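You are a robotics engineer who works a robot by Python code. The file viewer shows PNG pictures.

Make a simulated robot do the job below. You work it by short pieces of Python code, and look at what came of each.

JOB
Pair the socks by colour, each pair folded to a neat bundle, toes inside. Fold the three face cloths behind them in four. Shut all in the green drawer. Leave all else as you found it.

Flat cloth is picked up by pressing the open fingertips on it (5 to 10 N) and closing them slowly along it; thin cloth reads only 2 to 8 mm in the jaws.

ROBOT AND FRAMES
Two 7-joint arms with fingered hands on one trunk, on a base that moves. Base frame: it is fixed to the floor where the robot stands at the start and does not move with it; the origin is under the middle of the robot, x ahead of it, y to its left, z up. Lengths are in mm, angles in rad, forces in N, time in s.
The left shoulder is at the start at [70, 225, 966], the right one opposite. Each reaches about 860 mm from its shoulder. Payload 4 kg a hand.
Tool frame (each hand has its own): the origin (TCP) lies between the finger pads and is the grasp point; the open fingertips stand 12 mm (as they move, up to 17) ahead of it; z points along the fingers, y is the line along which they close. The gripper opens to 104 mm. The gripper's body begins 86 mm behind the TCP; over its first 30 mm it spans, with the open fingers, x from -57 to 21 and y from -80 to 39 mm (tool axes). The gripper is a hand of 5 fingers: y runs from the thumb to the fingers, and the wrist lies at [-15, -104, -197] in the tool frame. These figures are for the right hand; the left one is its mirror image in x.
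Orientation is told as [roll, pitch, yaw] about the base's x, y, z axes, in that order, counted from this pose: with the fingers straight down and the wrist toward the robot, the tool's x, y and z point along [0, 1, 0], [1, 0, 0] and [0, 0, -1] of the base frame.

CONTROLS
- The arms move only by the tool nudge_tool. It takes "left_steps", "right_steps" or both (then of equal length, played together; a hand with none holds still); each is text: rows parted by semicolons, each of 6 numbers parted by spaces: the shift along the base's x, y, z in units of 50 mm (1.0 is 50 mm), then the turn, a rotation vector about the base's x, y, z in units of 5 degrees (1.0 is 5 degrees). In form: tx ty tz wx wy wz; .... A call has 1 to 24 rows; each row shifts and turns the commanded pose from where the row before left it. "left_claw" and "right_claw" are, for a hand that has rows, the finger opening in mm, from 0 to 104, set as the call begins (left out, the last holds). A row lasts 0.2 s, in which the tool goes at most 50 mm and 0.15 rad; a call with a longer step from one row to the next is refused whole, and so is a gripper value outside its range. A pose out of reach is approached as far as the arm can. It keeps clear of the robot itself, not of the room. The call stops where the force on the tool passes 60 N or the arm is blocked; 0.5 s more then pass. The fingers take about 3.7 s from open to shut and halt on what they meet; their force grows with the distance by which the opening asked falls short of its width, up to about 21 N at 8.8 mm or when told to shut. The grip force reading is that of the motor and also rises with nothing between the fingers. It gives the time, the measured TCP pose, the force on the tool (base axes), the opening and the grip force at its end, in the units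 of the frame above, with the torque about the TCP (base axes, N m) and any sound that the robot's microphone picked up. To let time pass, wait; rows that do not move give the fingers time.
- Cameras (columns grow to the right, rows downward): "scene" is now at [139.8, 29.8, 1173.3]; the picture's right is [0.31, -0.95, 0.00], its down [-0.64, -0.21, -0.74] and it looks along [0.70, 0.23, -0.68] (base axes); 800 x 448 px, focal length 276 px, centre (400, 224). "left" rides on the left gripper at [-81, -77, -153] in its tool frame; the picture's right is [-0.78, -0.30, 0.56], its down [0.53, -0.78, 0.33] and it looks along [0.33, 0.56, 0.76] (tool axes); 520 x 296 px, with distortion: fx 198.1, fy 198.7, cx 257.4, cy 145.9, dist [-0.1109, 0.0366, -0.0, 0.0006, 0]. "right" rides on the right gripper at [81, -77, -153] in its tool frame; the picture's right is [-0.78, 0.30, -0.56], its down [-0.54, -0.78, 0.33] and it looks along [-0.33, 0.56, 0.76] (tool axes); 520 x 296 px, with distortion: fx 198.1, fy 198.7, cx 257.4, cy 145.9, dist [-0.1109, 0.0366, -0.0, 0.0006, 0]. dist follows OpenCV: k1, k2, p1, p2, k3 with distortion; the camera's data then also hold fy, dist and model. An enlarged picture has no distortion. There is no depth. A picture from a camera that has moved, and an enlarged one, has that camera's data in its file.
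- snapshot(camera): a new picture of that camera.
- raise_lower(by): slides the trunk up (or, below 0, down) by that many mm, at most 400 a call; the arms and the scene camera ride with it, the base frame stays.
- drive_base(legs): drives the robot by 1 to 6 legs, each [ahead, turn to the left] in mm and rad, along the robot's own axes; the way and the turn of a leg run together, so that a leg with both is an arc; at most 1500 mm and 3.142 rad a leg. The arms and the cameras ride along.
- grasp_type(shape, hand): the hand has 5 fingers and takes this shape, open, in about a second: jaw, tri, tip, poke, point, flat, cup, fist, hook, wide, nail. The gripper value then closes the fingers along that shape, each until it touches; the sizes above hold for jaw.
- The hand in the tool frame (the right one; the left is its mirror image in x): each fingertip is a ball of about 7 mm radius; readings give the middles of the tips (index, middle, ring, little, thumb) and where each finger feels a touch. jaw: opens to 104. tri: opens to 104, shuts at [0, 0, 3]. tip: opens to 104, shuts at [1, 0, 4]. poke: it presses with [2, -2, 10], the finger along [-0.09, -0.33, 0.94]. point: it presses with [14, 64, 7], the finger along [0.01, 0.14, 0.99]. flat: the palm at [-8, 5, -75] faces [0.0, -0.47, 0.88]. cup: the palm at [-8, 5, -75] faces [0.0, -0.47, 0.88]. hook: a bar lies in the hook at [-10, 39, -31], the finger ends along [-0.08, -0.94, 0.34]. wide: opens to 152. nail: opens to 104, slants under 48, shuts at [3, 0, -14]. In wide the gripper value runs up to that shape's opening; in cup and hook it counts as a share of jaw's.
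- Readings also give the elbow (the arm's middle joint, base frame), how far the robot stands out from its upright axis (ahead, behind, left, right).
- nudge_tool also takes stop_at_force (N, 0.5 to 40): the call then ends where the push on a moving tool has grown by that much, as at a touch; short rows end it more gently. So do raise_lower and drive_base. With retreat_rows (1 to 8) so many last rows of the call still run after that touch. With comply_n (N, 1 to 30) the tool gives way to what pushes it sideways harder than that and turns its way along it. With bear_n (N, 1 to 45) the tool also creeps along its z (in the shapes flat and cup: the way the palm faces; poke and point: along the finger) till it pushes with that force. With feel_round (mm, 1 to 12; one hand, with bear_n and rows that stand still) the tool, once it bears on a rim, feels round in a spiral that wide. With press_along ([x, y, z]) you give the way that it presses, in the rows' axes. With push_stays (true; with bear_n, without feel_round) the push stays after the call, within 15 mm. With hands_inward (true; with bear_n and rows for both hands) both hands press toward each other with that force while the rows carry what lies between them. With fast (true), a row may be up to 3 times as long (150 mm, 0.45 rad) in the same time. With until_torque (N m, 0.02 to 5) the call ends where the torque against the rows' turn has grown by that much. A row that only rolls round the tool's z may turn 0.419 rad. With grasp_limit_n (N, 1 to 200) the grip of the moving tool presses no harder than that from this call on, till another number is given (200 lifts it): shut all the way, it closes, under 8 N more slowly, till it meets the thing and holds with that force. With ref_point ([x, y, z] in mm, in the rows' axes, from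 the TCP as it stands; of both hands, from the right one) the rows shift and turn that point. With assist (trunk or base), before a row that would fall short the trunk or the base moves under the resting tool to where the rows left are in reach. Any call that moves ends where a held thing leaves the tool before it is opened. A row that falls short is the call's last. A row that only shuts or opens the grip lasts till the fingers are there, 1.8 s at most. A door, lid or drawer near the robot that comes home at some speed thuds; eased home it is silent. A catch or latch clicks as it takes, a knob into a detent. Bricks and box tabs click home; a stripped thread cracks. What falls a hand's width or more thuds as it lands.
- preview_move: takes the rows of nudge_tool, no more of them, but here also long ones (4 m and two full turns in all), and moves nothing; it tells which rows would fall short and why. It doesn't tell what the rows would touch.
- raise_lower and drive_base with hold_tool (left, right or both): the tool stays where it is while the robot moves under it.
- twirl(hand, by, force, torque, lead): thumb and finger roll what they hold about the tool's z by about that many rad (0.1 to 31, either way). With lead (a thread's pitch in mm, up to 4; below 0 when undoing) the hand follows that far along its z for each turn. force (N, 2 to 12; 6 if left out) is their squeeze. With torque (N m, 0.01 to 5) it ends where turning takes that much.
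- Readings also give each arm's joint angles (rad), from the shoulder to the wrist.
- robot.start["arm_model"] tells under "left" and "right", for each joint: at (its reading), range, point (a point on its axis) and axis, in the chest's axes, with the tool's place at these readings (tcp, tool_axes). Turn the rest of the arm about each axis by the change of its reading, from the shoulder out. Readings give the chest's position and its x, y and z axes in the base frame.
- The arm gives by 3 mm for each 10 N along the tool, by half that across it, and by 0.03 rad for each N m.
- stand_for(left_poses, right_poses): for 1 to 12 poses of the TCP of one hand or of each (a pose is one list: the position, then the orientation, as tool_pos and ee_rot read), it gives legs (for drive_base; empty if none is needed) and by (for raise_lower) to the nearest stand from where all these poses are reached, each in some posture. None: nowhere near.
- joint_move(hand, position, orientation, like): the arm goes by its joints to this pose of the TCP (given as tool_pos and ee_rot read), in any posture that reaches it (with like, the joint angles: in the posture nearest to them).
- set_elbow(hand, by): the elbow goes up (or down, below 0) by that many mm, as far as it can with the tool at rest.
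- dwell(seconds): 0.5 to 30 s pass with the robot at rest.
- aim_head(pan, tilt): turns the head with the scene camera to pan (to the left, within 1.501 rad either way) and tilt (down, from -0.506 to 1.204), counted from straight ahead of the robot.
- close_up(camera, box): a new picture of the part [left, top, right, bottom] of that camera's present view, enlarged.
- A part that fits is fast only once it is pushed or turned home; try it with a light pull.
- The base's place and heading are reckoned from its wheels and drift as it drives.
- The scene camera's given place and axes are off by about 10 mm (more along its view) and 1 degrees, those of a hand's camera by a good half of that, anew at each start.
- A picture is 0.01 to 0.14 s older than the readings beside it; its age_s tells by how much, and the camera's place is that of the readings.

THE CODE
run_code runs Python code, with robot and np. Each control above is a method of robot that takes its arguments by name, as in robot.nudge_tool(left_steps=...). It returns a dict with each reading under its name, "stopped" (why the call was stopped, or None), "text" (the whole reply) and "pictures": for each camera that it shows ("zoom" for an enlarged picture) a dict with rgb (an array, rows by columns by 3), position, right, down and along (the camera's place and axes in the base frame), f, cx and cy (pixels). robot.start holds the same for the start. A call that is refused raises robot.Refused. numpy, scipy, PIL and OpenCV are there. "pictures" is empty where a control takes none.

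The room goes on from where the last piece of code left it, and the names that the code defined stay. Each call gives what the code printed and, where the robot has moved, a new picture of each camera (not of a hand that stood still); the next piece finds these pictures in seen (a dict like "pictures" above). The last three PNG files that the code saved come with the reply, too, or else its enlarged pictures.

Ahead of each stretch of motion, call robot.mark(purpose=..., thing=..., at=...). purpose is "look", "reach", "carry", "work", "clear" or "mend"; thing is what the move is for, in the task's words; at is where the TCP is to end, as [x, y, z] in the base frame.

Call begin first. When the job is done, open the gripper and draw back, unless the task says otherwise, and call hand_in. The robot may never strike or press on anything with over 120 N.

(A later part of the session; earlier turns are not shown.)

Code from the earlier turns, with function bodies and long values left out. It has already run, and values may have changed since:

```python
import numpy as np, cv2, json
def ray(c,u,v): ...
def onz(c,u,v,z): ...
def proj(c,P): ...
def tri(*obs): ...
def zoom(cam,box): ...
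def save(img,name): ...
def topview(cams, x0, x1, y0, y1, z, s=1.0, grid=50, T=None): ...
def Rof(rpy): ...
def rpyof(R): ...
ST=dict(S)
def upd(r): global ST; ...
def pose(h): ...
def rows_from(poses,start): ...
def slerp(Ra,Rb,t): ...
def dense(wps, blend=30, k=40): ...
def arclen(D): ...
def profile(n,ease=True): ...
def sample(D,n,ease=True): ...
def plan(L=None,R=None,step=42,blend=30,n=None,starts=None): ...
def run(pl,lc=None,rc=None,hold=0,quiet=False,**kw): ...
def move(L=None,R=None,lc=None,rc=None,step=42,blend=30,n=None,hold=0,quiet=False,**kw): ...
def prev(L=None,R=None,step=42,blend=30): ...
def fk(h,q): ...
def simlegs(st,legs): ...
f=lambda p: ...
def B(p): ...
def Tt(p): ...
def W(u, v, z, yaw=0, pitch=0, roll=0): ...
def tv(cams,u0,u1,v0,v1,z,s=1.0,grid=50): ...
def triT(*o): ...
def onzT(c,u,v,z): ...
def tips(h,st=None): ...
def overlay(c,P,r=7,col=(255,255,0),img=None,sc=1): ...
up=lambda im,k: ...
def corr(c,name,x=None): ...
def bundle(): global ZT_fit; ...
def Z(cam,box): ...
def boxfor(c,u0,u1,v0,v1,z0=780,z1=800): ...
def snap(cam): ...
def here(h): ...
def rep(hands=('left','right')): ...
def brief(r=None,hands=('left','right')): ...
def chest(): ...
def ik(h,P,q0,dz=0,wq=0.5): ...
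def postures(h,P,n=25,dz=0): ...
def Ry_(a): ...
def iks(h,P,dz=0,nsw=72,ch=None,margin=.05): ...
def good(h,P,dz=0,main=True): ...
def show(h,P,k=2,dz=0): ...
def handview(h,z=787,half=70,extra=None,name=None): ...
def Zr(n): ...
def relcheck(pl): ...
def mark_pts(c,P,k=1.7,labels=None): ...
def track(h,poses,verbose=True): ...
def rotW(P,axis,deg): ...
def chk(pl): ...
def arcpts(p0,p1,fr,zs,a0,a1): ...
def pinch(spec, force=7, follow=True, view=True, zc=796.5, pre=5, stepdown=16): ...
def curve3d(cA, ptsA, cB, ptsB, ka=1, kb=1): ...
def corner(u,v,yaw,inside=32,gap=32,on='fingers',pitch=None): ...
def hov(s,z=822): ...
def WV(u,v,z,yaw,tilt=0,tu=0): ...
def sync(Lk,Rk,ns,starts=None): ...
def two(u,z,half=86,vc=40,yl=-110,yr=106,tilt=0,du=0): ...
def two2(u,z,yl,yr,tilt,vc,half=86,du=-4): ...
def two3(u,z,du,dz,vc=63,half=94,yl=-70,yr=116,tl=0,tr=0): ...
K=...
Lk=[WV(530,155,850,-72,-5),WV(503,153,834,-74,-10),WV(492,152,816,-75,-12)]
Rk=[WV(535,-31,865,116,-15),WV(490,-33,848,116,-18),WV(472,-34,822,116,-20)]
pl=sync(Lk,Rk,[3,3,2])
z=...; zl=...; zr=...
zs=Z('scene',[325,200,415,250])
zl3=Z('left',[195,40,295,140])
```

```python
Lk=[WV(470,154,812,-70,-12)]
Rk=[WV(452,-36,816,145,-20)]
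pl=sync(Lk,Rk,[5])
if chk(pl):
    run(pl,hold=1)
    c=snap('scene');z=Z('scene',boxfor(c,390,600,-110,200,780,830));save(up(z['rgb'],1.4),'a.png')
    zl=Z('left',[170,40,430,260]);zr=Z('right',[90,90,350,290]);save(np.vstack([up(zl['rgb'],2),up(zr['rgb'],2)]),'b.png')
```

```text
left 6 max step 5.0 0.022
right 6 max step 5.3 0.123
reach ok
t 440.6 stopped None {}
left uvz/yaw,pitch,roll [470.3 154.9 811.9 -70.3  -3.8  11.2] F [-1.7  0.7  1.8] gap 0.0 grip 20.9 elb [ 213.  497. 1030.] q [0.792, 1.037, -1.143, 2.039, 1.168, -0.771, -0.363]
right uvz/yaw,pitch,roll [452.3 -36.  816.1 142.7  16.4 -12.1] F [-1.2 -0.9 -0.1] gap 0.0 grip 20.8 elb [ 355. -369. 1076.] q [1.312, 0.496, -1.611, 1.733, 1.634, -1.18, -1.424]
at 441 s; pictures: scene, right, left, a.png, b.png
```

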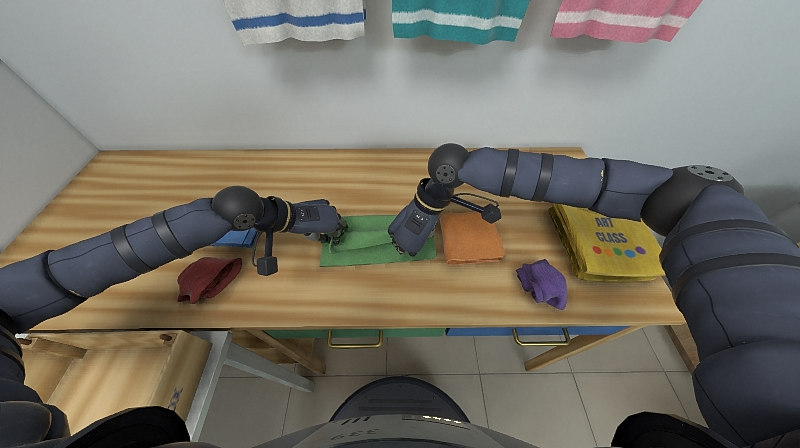

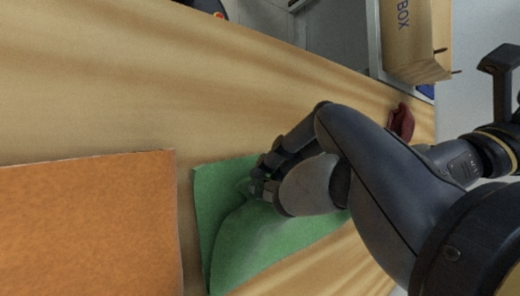

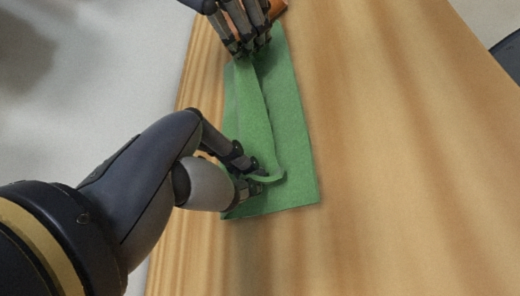

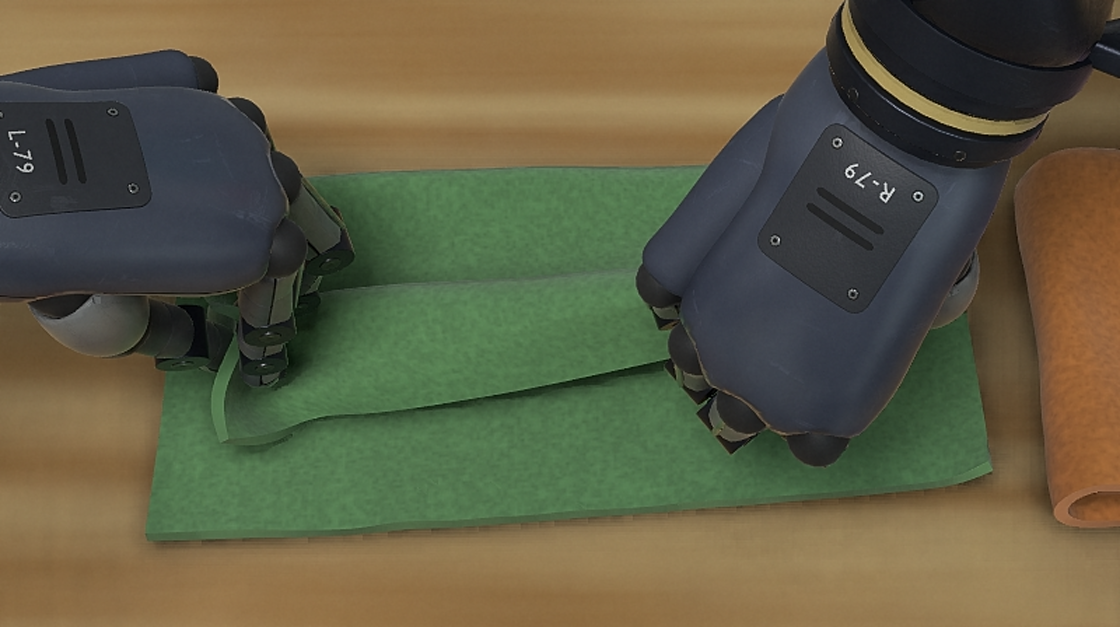

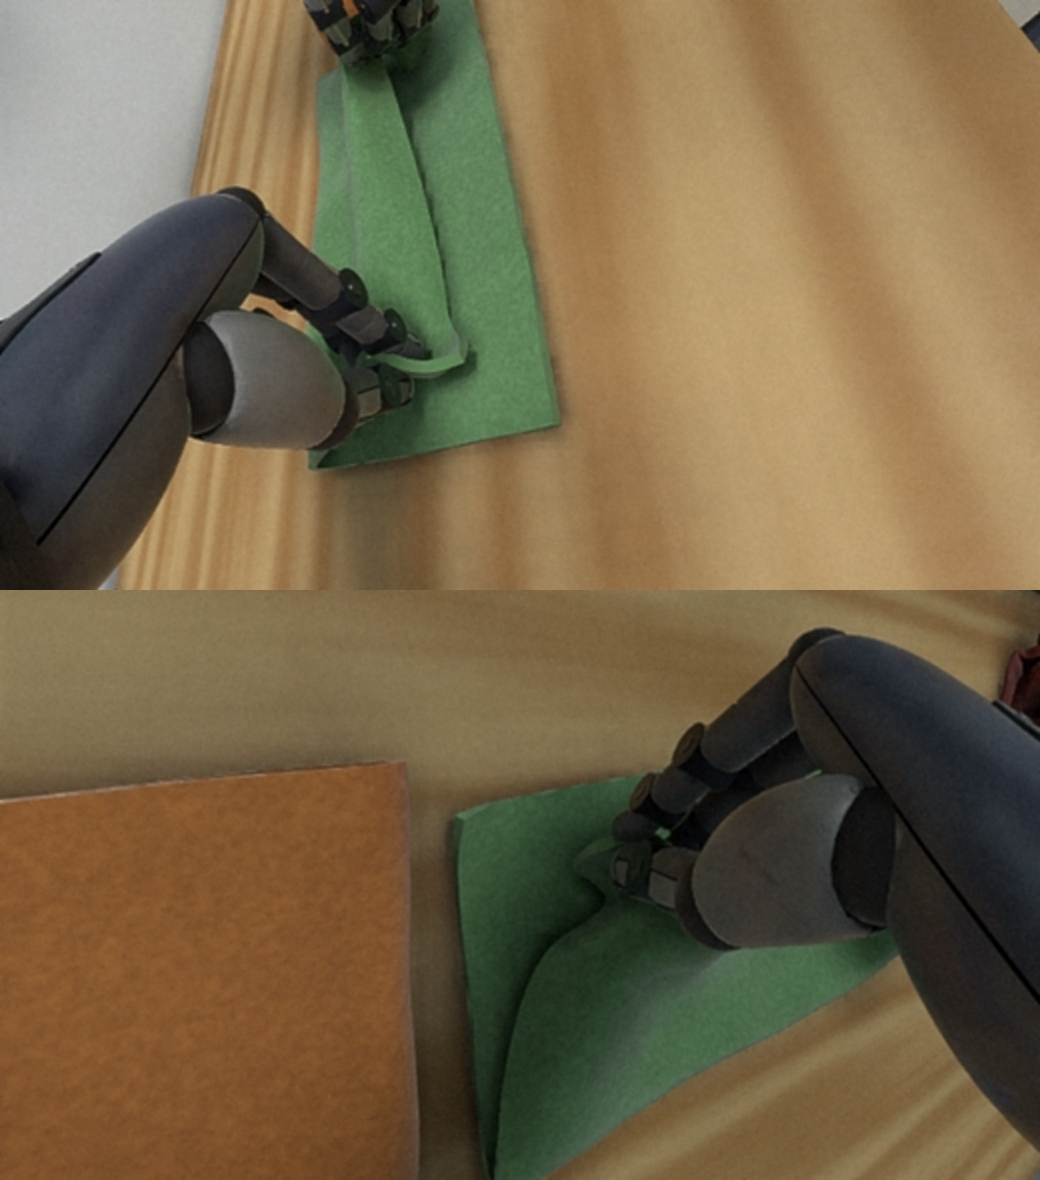

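```python
print('L',onzT(zl,310/2,466/2,791),'mid',onzT(z,330/1.4,175/1.4,797),onzT(z,540/1.4,167/1.4,797),onzT(z,700/1.4,167/1.4,797),'R',onzT(zr,560/2,(1178-590)/2,793))
print('near',onzT(z,147/1.4,535/1.4,785),onzT(z,560/1.4,515/1.4,785),onzT(z,990/1.4,468/1.4,790))
print('hem',[onzT(z,x/1.4,y/1.4,798) for x,y in [(222,440),(400,410),(550,383),(665,360)]])
```

```text
L [554.5 182.8 791. ] mid [550.1 134.6 797. ] [553.3  61.6 797. ] [553.    5.6 797. ] R [567.9 -55.  793. ]
near [417.1 179.3 785. ] [423.4  49.9 785. ] [436.8 -86.9 790. ]
hem [array([443.7, 156.9, 798. ]), array([454.5, 101.5, 798. ]), array([464.3,  54. , 798. ]), array([472.9,  16.9, 798. ])]
at 441 s; pictures: none, as the robot has not moved
```

```python
robot.mark(purpose='clear',thing='green face cloth',at=list(B([470,-60,890])))
r=upd(robot.nudge_tool(left_steps=Zr(4),right_steps=Zr(4),left_claw=26,right_claw=26))
Lk=[WV(464,156,845,-72,-10),W(480,185,885,-85,-3)]
Rk=[WV(444,-38,848,140,-18),W(470,-90,895,105,0)]
pl=sync(Lk,Rk,[3,4])
if chk(pl):
    run(pl,lc=40,rc=40)
    c=snap('scene');z=Z('scene',boxfor(c,390,600,-110,200,780,830));save(up(z['rgb'],1.4),'a.png');save(tv([z],380,600,-120,210,788,s=2.6,grid=20),'b.png')
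```

```text
left 10 max step 14.6 0.055
right 10 max step 14.4 0.136
reach ok
t 445.0 stopped None {}
left uvz/yaw,pitch,roll [480.2 184.8 885.1 -84.7  -3.1   0.2] F [-2.6 -0.1  0.2] gap 39.7 grip 0.2 elb [ 240.  492. 1055.] q [0.983, 1.011, -1.042, 1.819, 1.782, -1.154, -0.838]
right uvz/yaw,pitch,roll [469.5 -90.1 895.  105.1  -0.5  -0.1] F [-1.6 -0.5  0.4] gap 40.3 grip 0.1 elb [ 320. -433. 1101.] q [1.367, 0.724, -1.478, 1.712, 1.946, -1.145, -0.99]
at 445 s; pictures: scene, right, left, a.png, b.png
```

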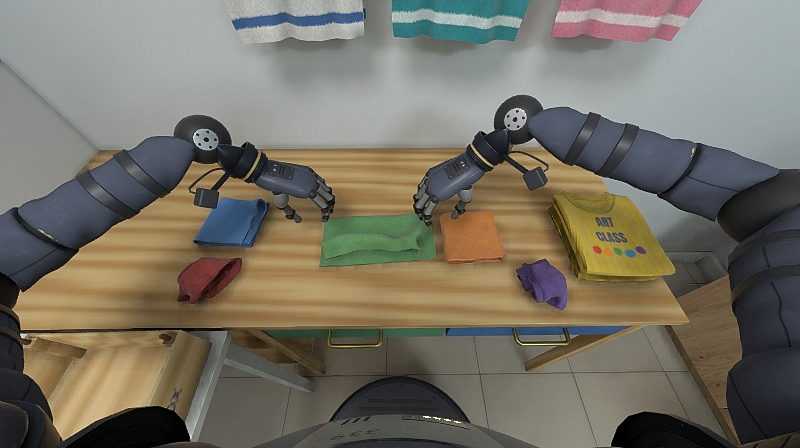

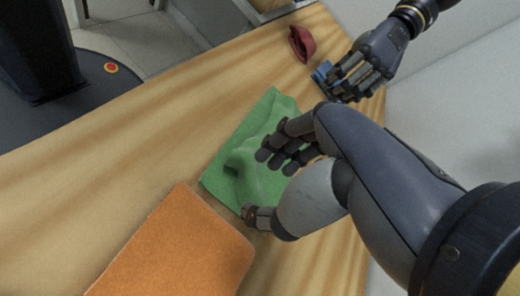

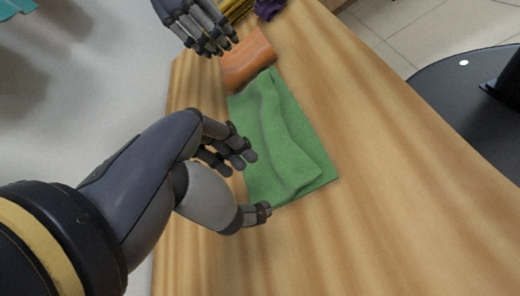

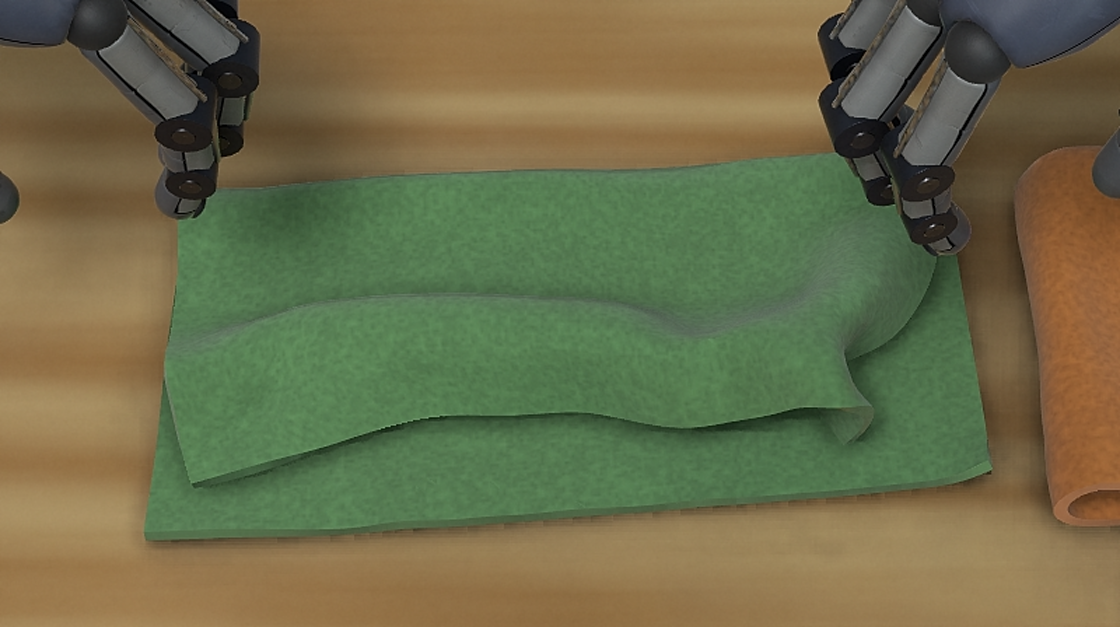

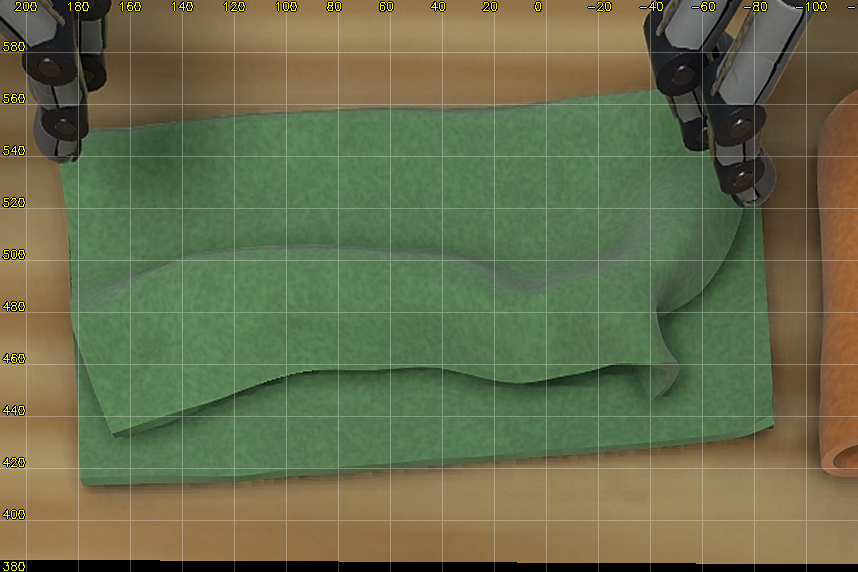

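```python
zl=Z('left',[215,55,355,215]);zr=Z('right',[180,80,320,230]);save(np.vstack([up(zl['rgb'],2),up(zr['rgb'],2)]),'a.png')
zr2=Z('right',[195,130,275,210]);save(up(zr2['rgb'],2),'b.png')
```

```text
at 445 s; pictures: a.png, b.png
```

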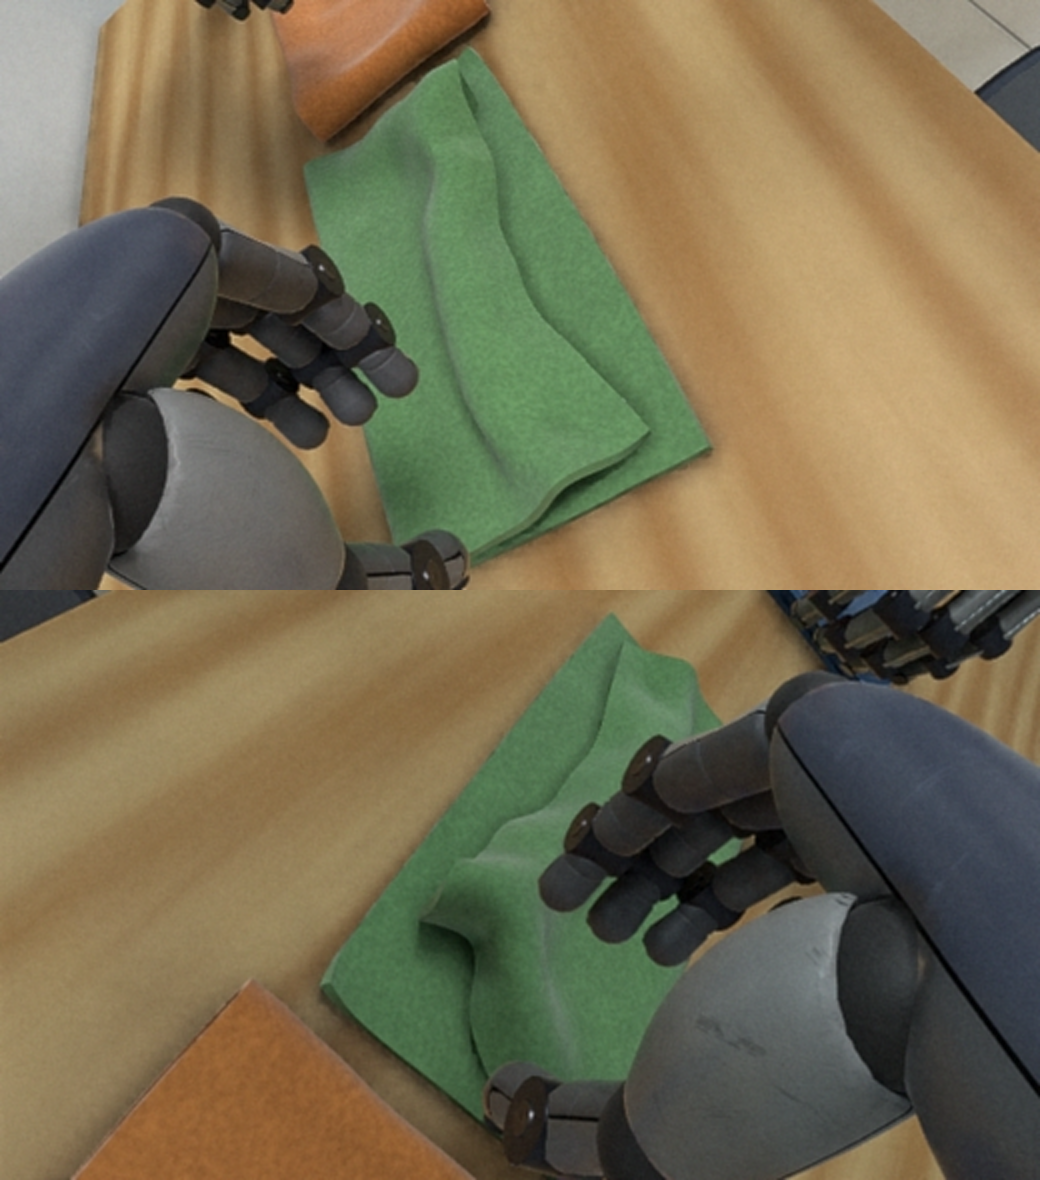

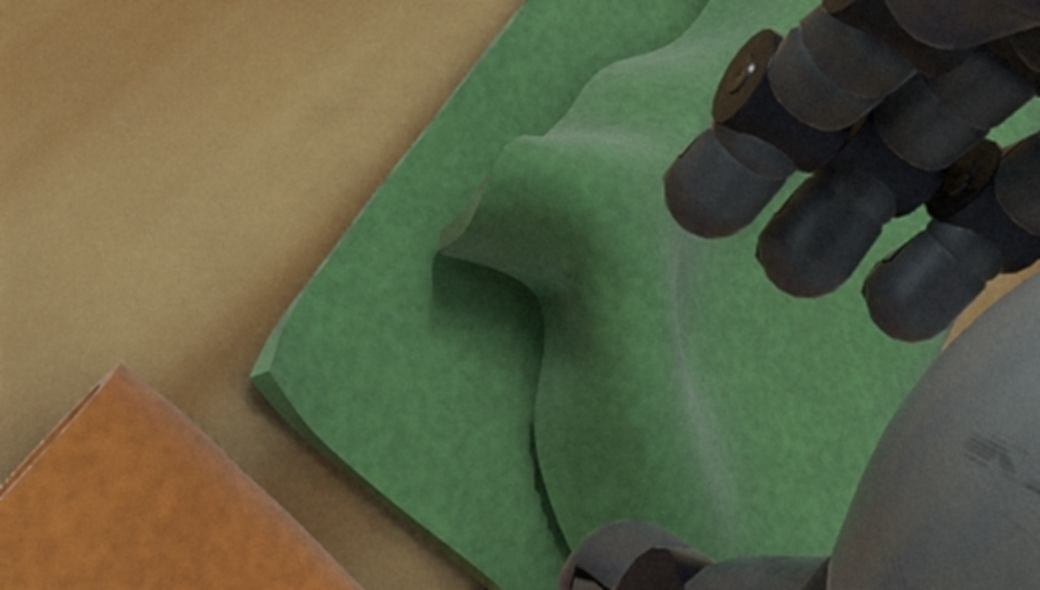

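```python
print('tip',triT((z,846/1.4,442/1.4),(zr2,437/2,255/2)))
P=curve3d(z,[(830,408),(770,414),(690,428),(590,412),(450,415)],zr2,[(480,190),(520,138),(548,135),(600,72),(670,42),(712,0)],1.4,2)
P=curve3d(z,[(872,415),(858,385),(846,360),(890,335),(925,295)],zr2,[(437,255),(490,265),(540,295),(540,360),(535,450),(565,550)],1.4,2)
print('ruck');P=curve3d(z,[(200,340),(300,307),(420,294),(550,298),(650,318)],zl,[(540,490),(495,455),(462,390),(445,310),(432,240),(440,185),(430,150)],1.4,2)
print('hem');P=curve3d(z,[(195,485),(300,455),(420,420),(550,413),(690,428)],zl,[(649,431),(600,378),(540,315),(505,245),(497,190),(490,145)],1.4,2)
```

```text
tip (array([450. , -42.1, 782.8]), [0.2, 0.2])
[441.8 -34.8 818.4] [0.0, 0.0] at 0.8
[447.2 -16.7 805.9] [0.0, 0.0] at 2.07
[448.2   8.6 795.7] [0.0, 0.0] at 2.9
[456.8  41.  791.6] [0.0, 0.0] at 4.3
[467.8  88.2 761.3] [5.5, 5.5] at 5.0
[450.3 -49.4 799.7] [0.0, 0.0] at 0.33
[460.1 -45.2 802.1] [0.0, 0.0] at 1.37
[488.3 -44.1 772.2] [0.0, 0.0] at 3.45
[491.  -58.5 783.5] [0.0, 0.0] at 4.02
[502.3 -70.4 790.8] [0.0, 0.0] at 4.82
ruck
[481.3 169.3 797.2] [0.0, 0.0] at 0.13
[497.  139.2 793.1] [0.0, 0.0] at 1.32
[496.1  97.9 801.8] [0.0, 0.0] at 2.57
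[480.5  52.9 822.2] [0.0, 0.0] at 4.2
[491.4  22.1 794. ] [0.0, 0.0] at 4.3
hem
[434.7 165.2 787.5] [1.6, 1.6] at 0.0
[446.1 134.8 783.3] [0.0, 0.0] at 0.98
[459.1  97.3 782.8] [0.1, 0.1] at 1.92
[464.9  55.3 777.1] [0.0, 0.0] at 2.77
[462.6   9.  770.9] [0.0, 0.0] at 3.85
at 445 s; pictures: none, as the robot has not moved
```

```python
robot.mark(purpose='mend',thing='green face cloth',at=list(B([455,-34,805])))
pl=plan(L=[WV(522,116,850,-87,-15),WV(522,114,806,-87,-15)],R=[W(455,-35,850,90,0),W(455,-34,805,90,0)],step=26,blend=20)
if chk(pl):
    run(pl,lc=58,rc=38,quiet=True)
    a=Z('right',[185,130,325,240])
    r=upd(robot.nudge_tool(right_steps=Zr(7),right_claw=0));brief(r,['left','right'])
    t=np.array(r['right_fingertips']);print(t.tolist(),np.linalg.norm(t[0]-t[4]).round(1),np.linalg.norm(t[1]-t[4]).round(1))
    b=Z('right',[185,130,325,240]);save(np.vstack([up(a['rgb'],1.6),up(b['rgb'],1.6)]),'a.png')
    zl=Z('left',[195,100,375,250]);save(up(zl['rgb'],2),'b.png')
```

```text
left 7 max step 22.2 0.067
right 7 max step 21.9 0.067
reach ok
t 450.3 stopped None {}
left uvz/yaw,pitch,roll [522.1 113.7 806.  -87.3  -1.   14.8] F [-1.4 -1.4  2. ] gap 56.2 grip 0.0 elb [ 271.  448. 1013.] q [0.913, 0.812, -1.175, 1.77, 1.386, -0.892, -0.817]
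right uvz/yaw,pitch,roll [454.7 -33.9 804.9  90.2   0.4  -0.1] F [-0.2 -0.2  0.8] gap 0.0 grip 20.9 elb [ 329. -407. 1065.] q [1.25, 0.628, -1.621, 1.759, 1.604, -0.82, -0.579]
[[6.8, 4.4, 5.2], [-9.9, 5.9, 5.7], [-26.7, -0.4, 1.1], [-42.7, 1.5, -12.1], [-0.5, -10.6, 4.0]] 16.7 19.1
at 450 s; pictures: scene, right, left, a.png, b.png
```

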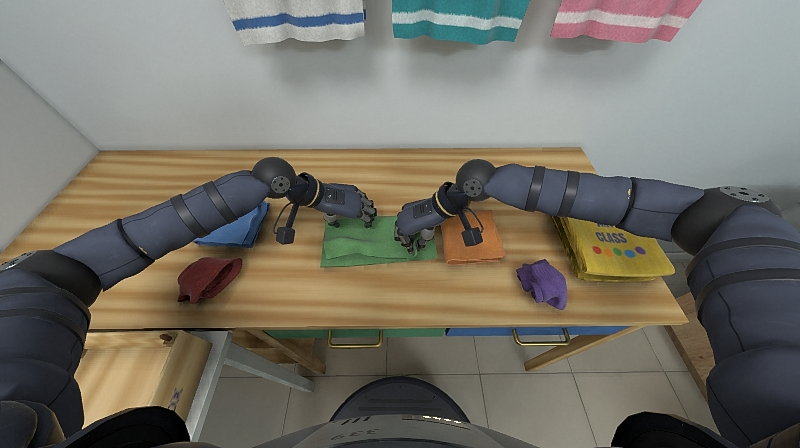

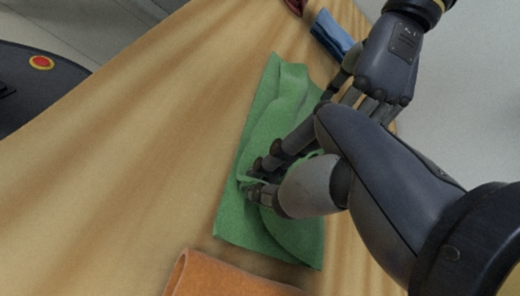

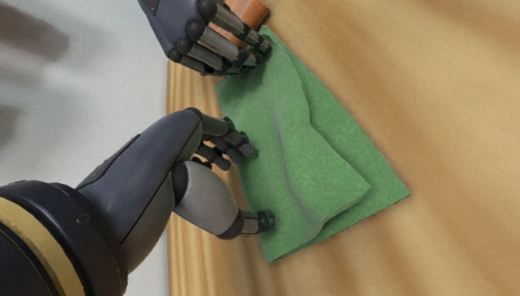

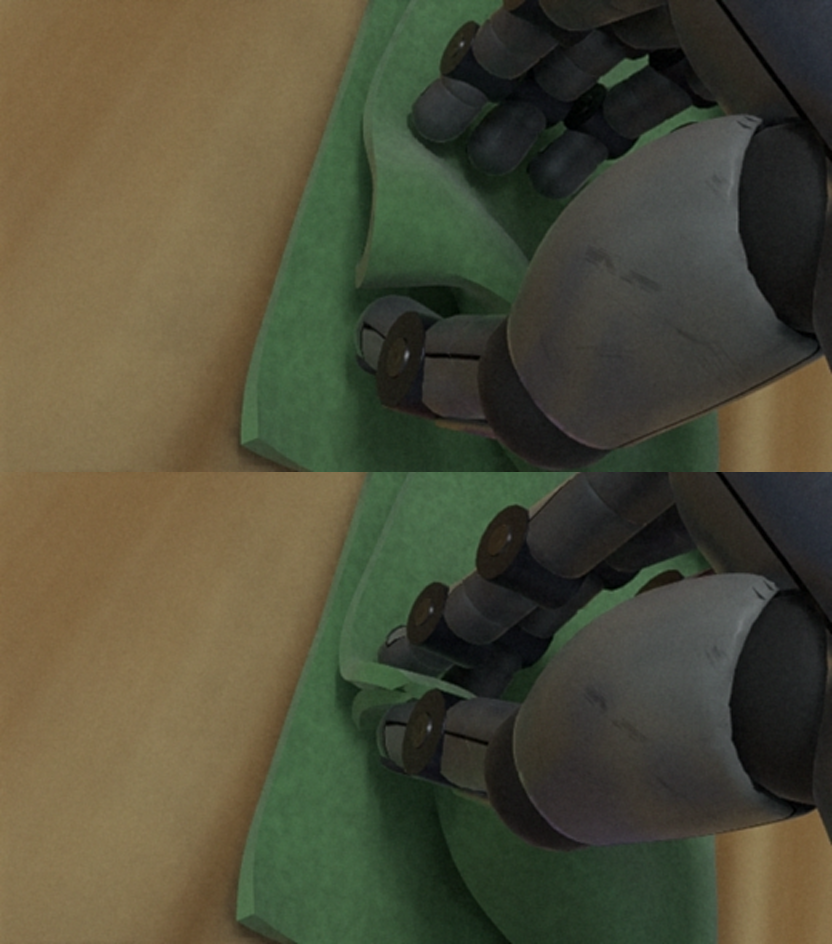

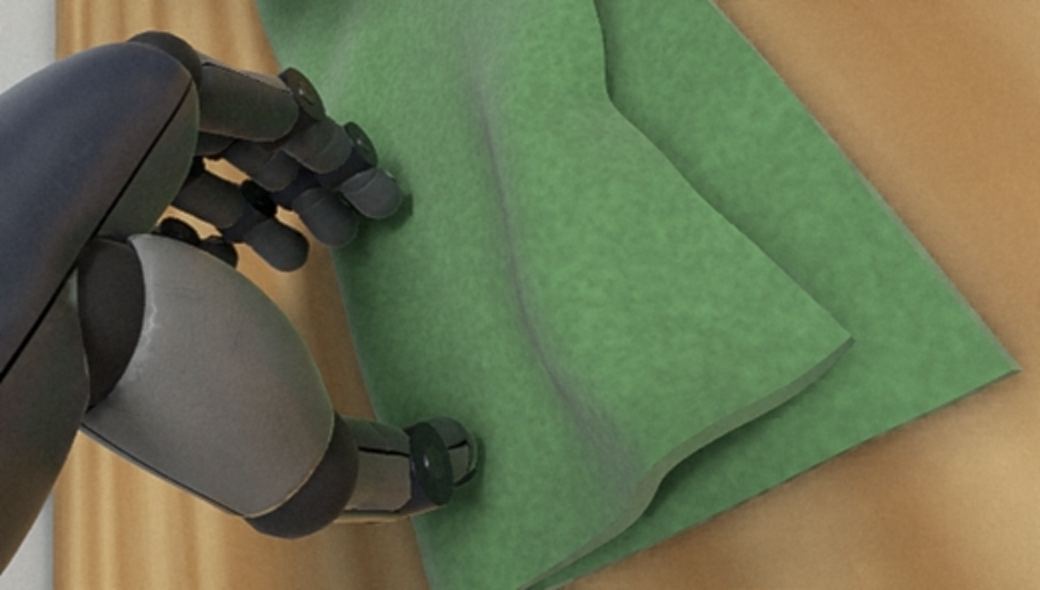

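```python
robot.mark(purpose='mend',thing='green face cloth',at=list(B([442,-42,820])))
Lk=[WV(490,115,805,-87,-15),WV(445,119,805,-87,-15)]
Rk=[W(449,-38,820,92,0),W(442,-42,820,94,0)]
pl=sync(Lk,Rk,[3,4])
if chk(pl):
    run(pl,hold=1)
    c=snap('scene');z=Z('scene',boxfor(c,390,600,-110,200,780,830));save(up(z['rgb'],1.4),'a.png')
    zl=Z('left',[150,70,390,270]);zr=Z('right',[160,60,380,290]);save(np.vstack([up(zl['rgb'],2),up(zr['rgb'],2)]),'b.png')
```

```text
left 7 max step 14.8 0.003
right 7 max step 7.8 0.014
reach ok
t 452.0 stopped None {}
left uvz/yaw,pitch,roll [444.4 119.5 804.3 -87.2  -0.5  15. ] F [ 0.2 -0.9  0.4] gap 56.2 grip 0.1 elb [ 230.  481. 1018.] q [0.812, 0.958, -1.185, 2.058, 1.22, -0.848, -0.625]
right uvz/yaw,pitch,roll [442.  -41.9 820.3  93.8  -0.3   0.2] F [-0.2 -1.2 -0.3] gap 0.0 grip 21.2 elb [ 323. -417. 1070.] q [1.258, 0.667, -1.595, 1.806, 1.662, -0.864, -0.651]
at 452 s; pictures: scene, right, left, a.png, b.png
```

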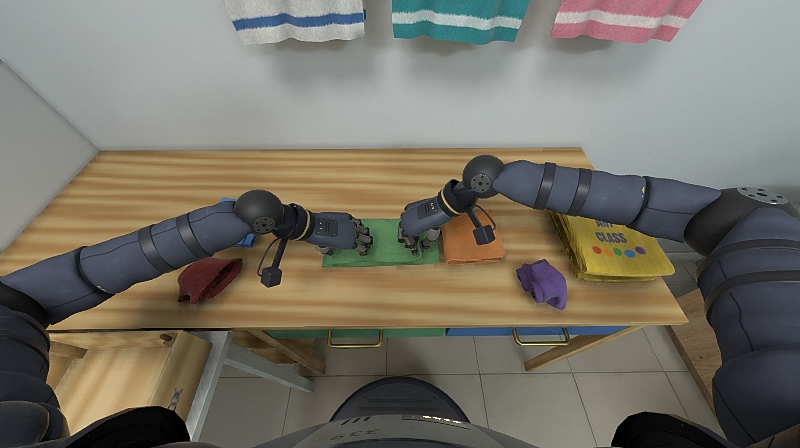

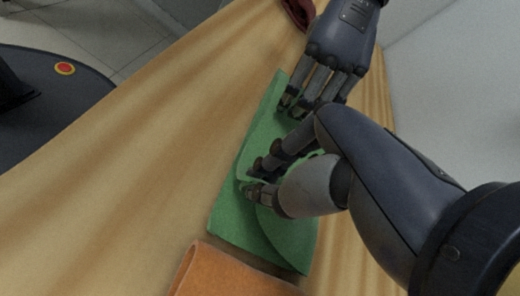

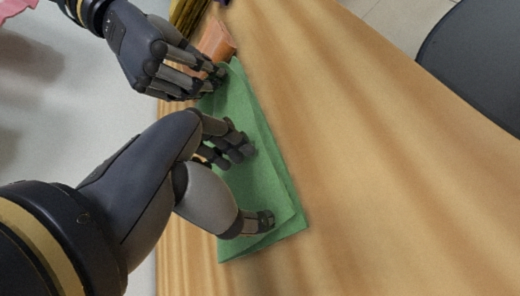

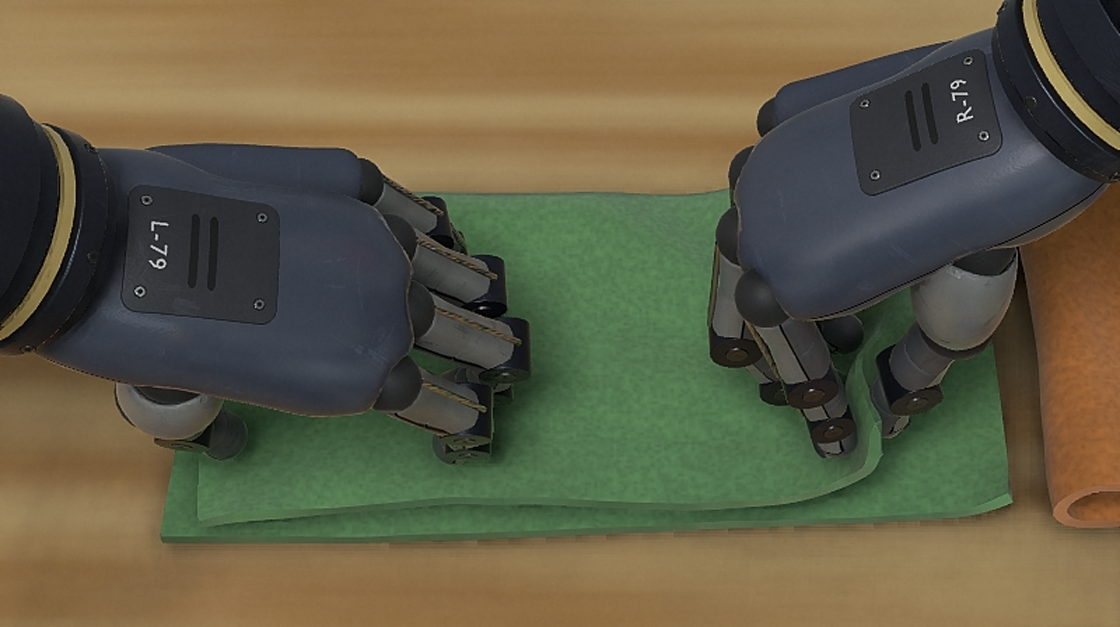

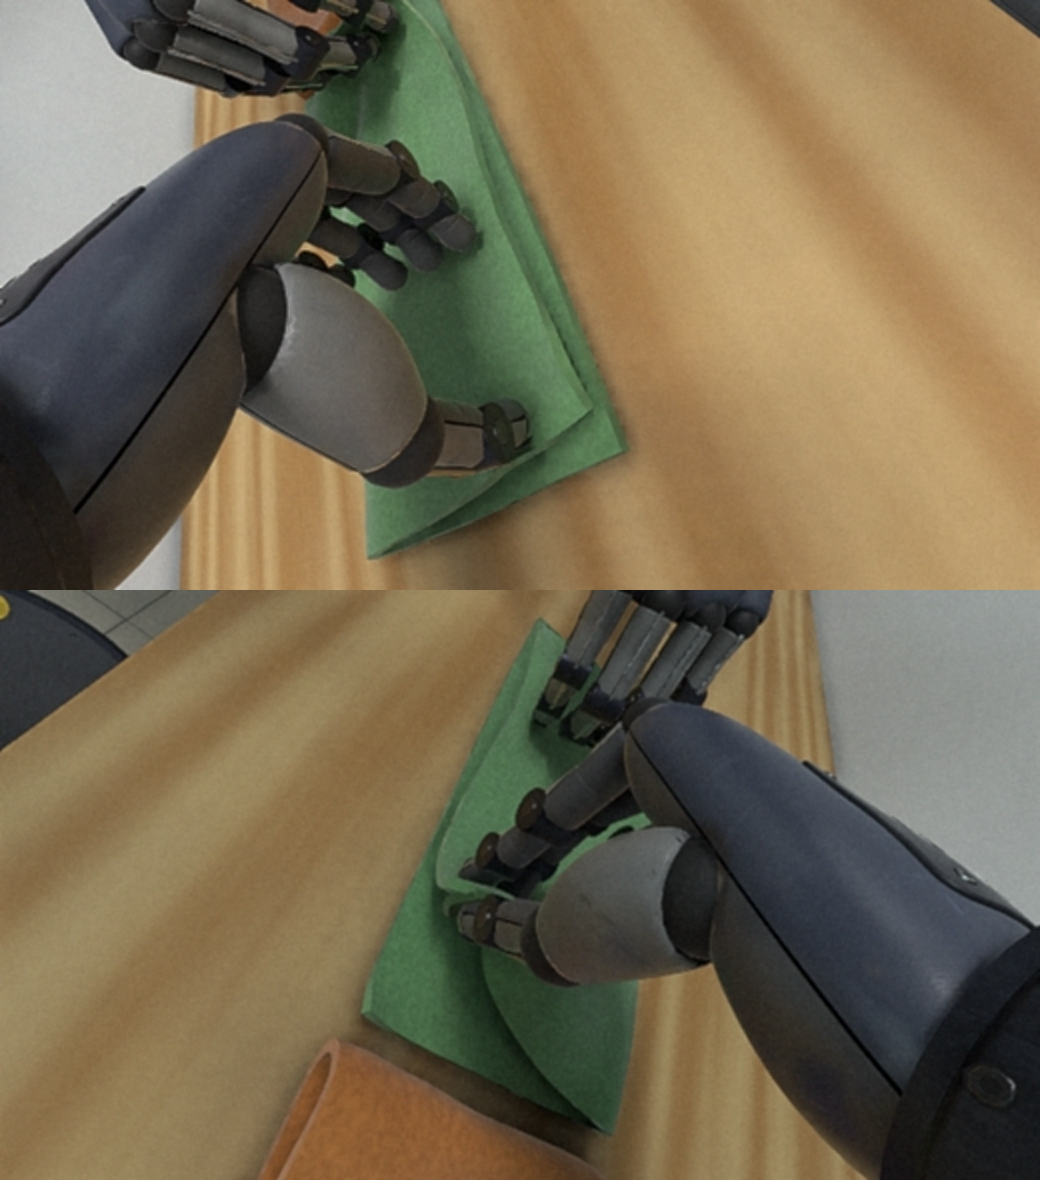

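```python
robot.mark(purpose='clear',thing='green face cloth',at=list(B([480,-320,940])))
pl=sync([WV(438,121,822,-87,-12),W(465,150,850,-87,-5)],[W(442,-52,824,94,0),W(442,-60,836,94,0)],[3,3])
run(pl,lc=40,rc=46,quiet=True)
pl=plan(R=[W(445,-75,880,92,0),W(470,-200,920,85,0),W(490,-330,940,75,0)],step=42)
if chk(pl):
    run(pl,rc=60)
    c=snap('scene');z=Z('scene',boxfor(c,390,600,-120,200,780,830));save(up(z['rgb'],1.4),'a.png');save(tv([z],380,600,-130,210,788,s=2.6,grid=20),'b.png')
    zl=Z('left',[190,60,390,270]);save(up(zl['rgb'],2),'c.png')
```

```text
right 9 max step 39.9 0.052
reach ok
t 455.9 stopped None {}
right uvz/yaw,pitch,roll [ 490.  -330.   940.    75.    -0.2    0. ] F [ 0.4 -0.5 -1.3] gap 58.7 grip 0.1 elb [ 184. -536. 1134.] q [1.384, 1.253, -1.384, 1.665, 2.053, -1.206, -1.016]
at 456 s; pictures: scene, right, left, a.png, b.png, c.png
```

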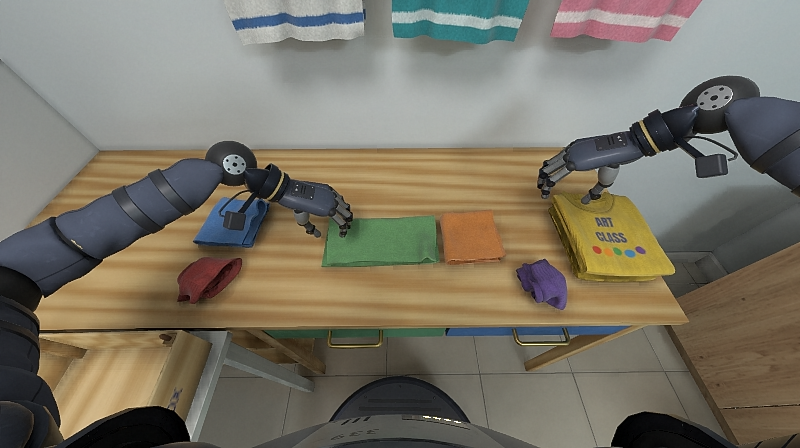

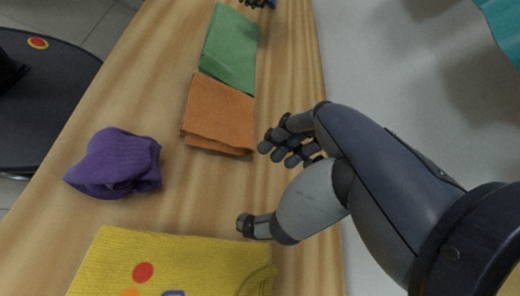

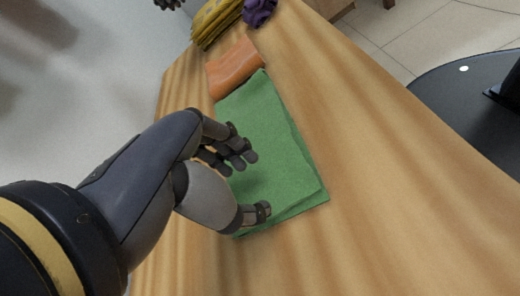

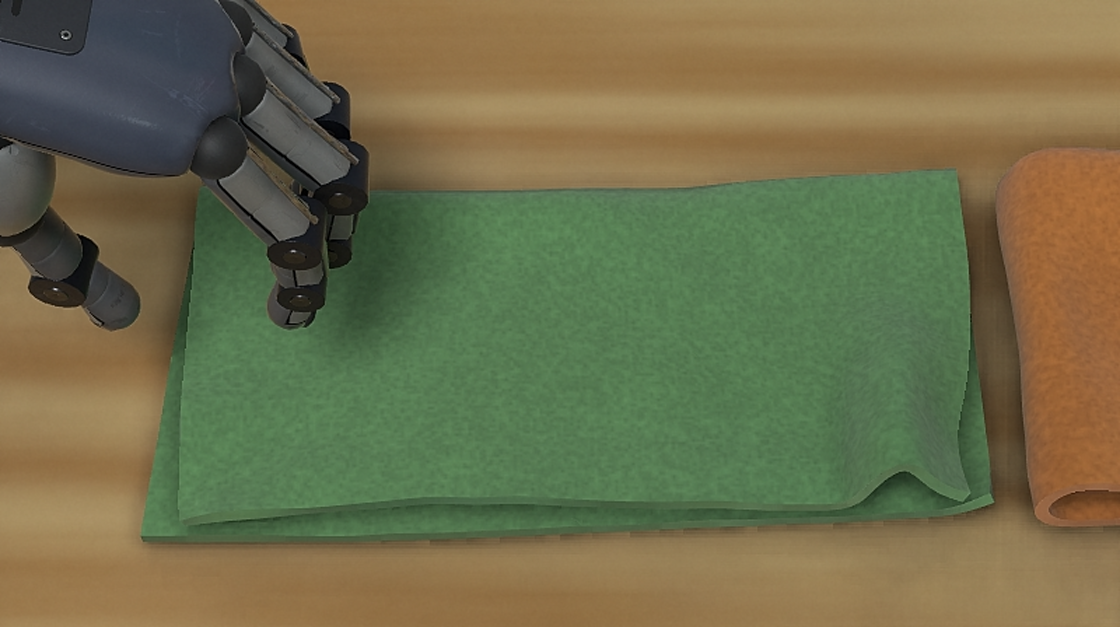

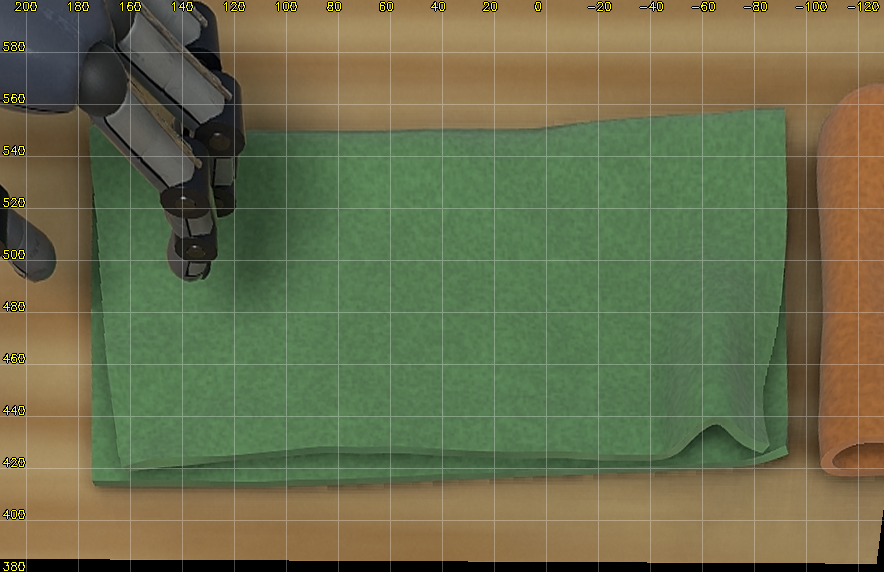

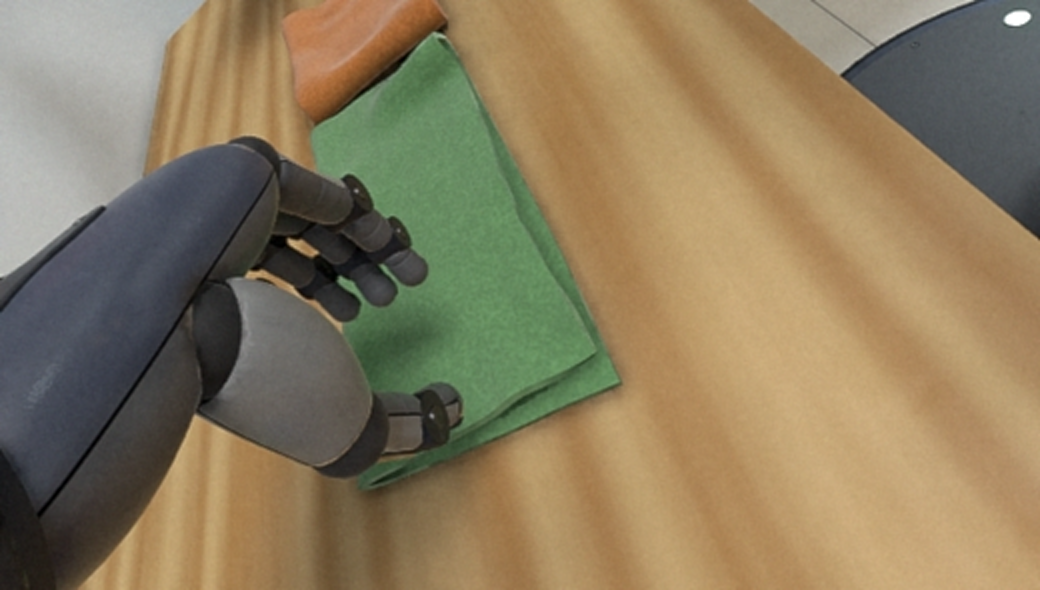

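```python
sL=corner(481,173,-88.5,43,40,'fingers',-5);print(sL)
robot.mark(purpose='reach',thing='green face cloth',at=list(B([sL['u'],sL['v'],796])))
move(L=[hov(sL,820)],step=20,quiet=True)
pinch({'left':sL},force=8,zc=797)
c=snap('scene');z=Z('scene',boxfor(c,390,600,-120,200,780,830));save(tv([z],380,600,-130,210,788,s=2.6,grid=20),'b.png')
```

```text
{'u': 481.40574269877203, 'v': 157.50531146287886, 'yaw': -88.5, 'pitch': -5, 'gap': 40, 'on': 'fingers'}
t 459.0 stopped None {'left_touch': [None, None, None, None, [-3.8, -30.6, 11.6]]}
left uvz/yaw,pitch,roll [482.  156.9 794.6 -88.4  -5.2   0.2] F [-0.9  0.2  7.1] gap 40.9 grip 0.1 elb [ 249.  468. 1017.] q [0.866, 0.897, -1.129, 1.679, 1.752, -1.025, -1.028]
t 461.3 stopped None {}
left uvz/yaw,pitch,roll [482.9 137.7 796.2 -88.5  -5.4   0.2] F [-0.7 -1.   8.2] gap 1.3 grip 21.0 elb [ 257.  459. 1013.] q [0.874, 0.859, -1.136, 1.686, 1.721, -1.014, -0.981]
left [[-5.8, 5.1, 3.7], [11.2, 6.7, 3.5], [28.1, -1.0, -0.4], [42.3, 1.8, -12.5], [-0.1, -11.1, 3.5]] idx-thumb 17.2 mid-thumb 21.1
at 462 s; pictures: scene, left, a.png, b.png
```

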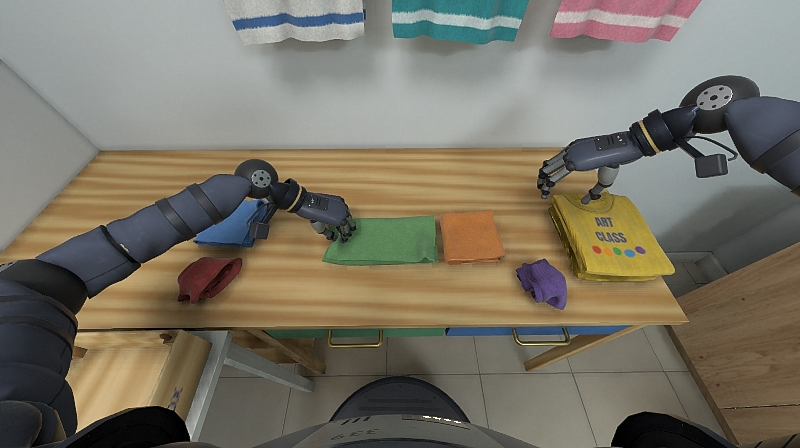

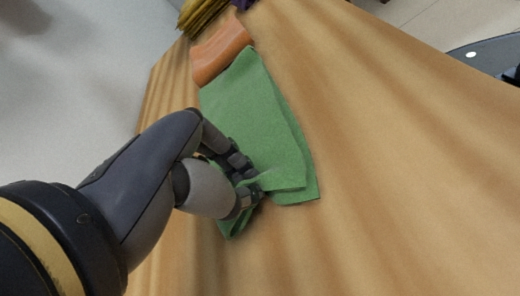

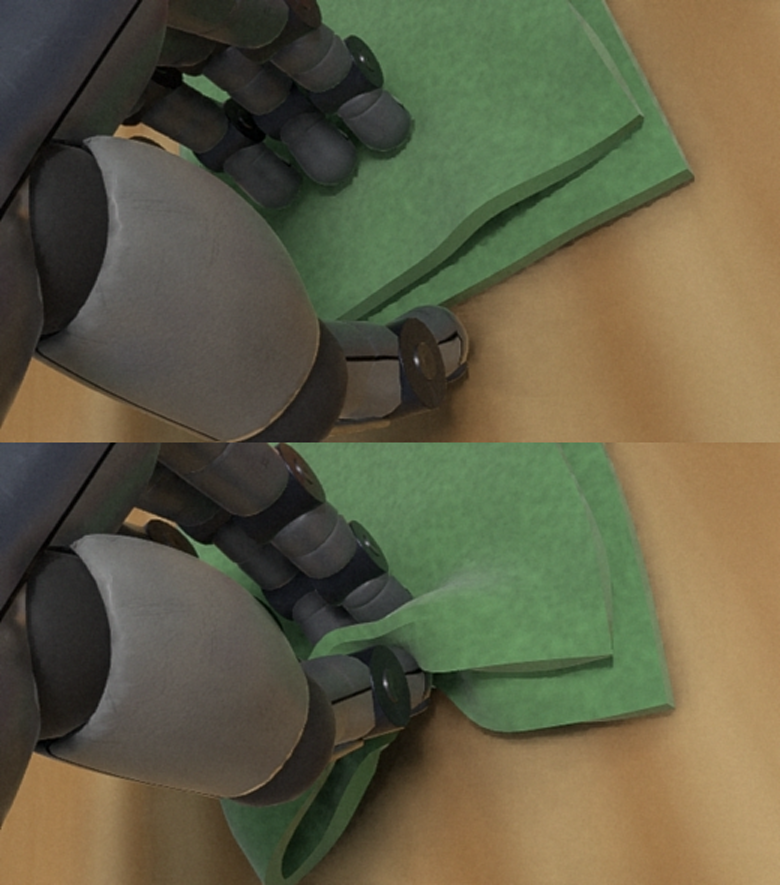

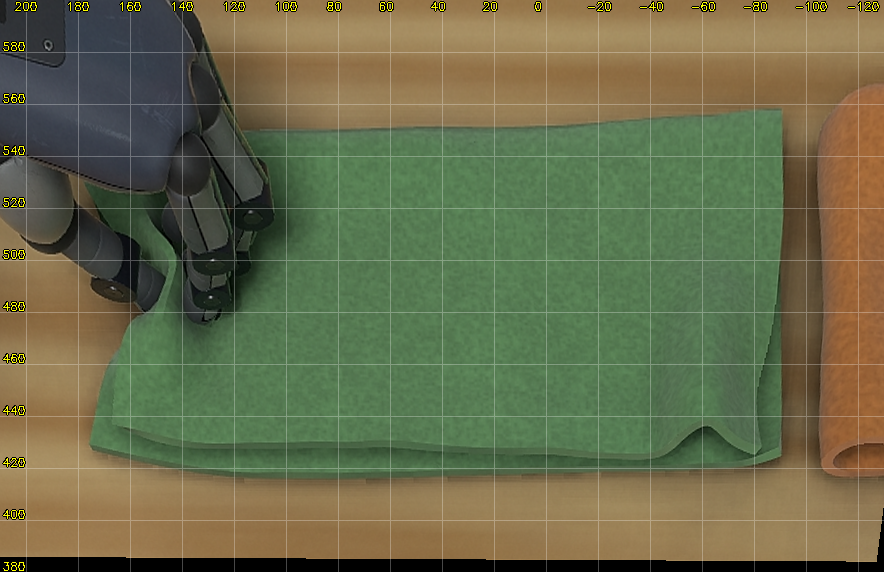

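```python
robot.mark(purpose='work',thing='green face cloth',at=list(B([486,-70,824])))
move(L=[W(483,128,832,-88.5,3)],n=4,hold=1)
zl=Z('left',[190,130,350,270]);save(up(zl['rgb'],2),'a.png')
t=np.array(ST['left_fingertips']);print(np.linalg.norm(t[0]-t[4]).round(1),np.linalg.norm(t[1]-t[4]).round(1))
```

```text
t 462.8 stopped None {}
left uvz/yaw,pitch,roll [482.5 128.8 827.6 -88.4   3.2   0.1] F [-0.8 -0.5 -1.4] gap 0.4 grip 21.1 elb [ 282.  449. 1031.] q [1.004, 0.817, -1.185, 1.761, 1.576, -1.138, -0.747]
16.7 20.4
at 463 s; pictures: scene, left, a.png
```

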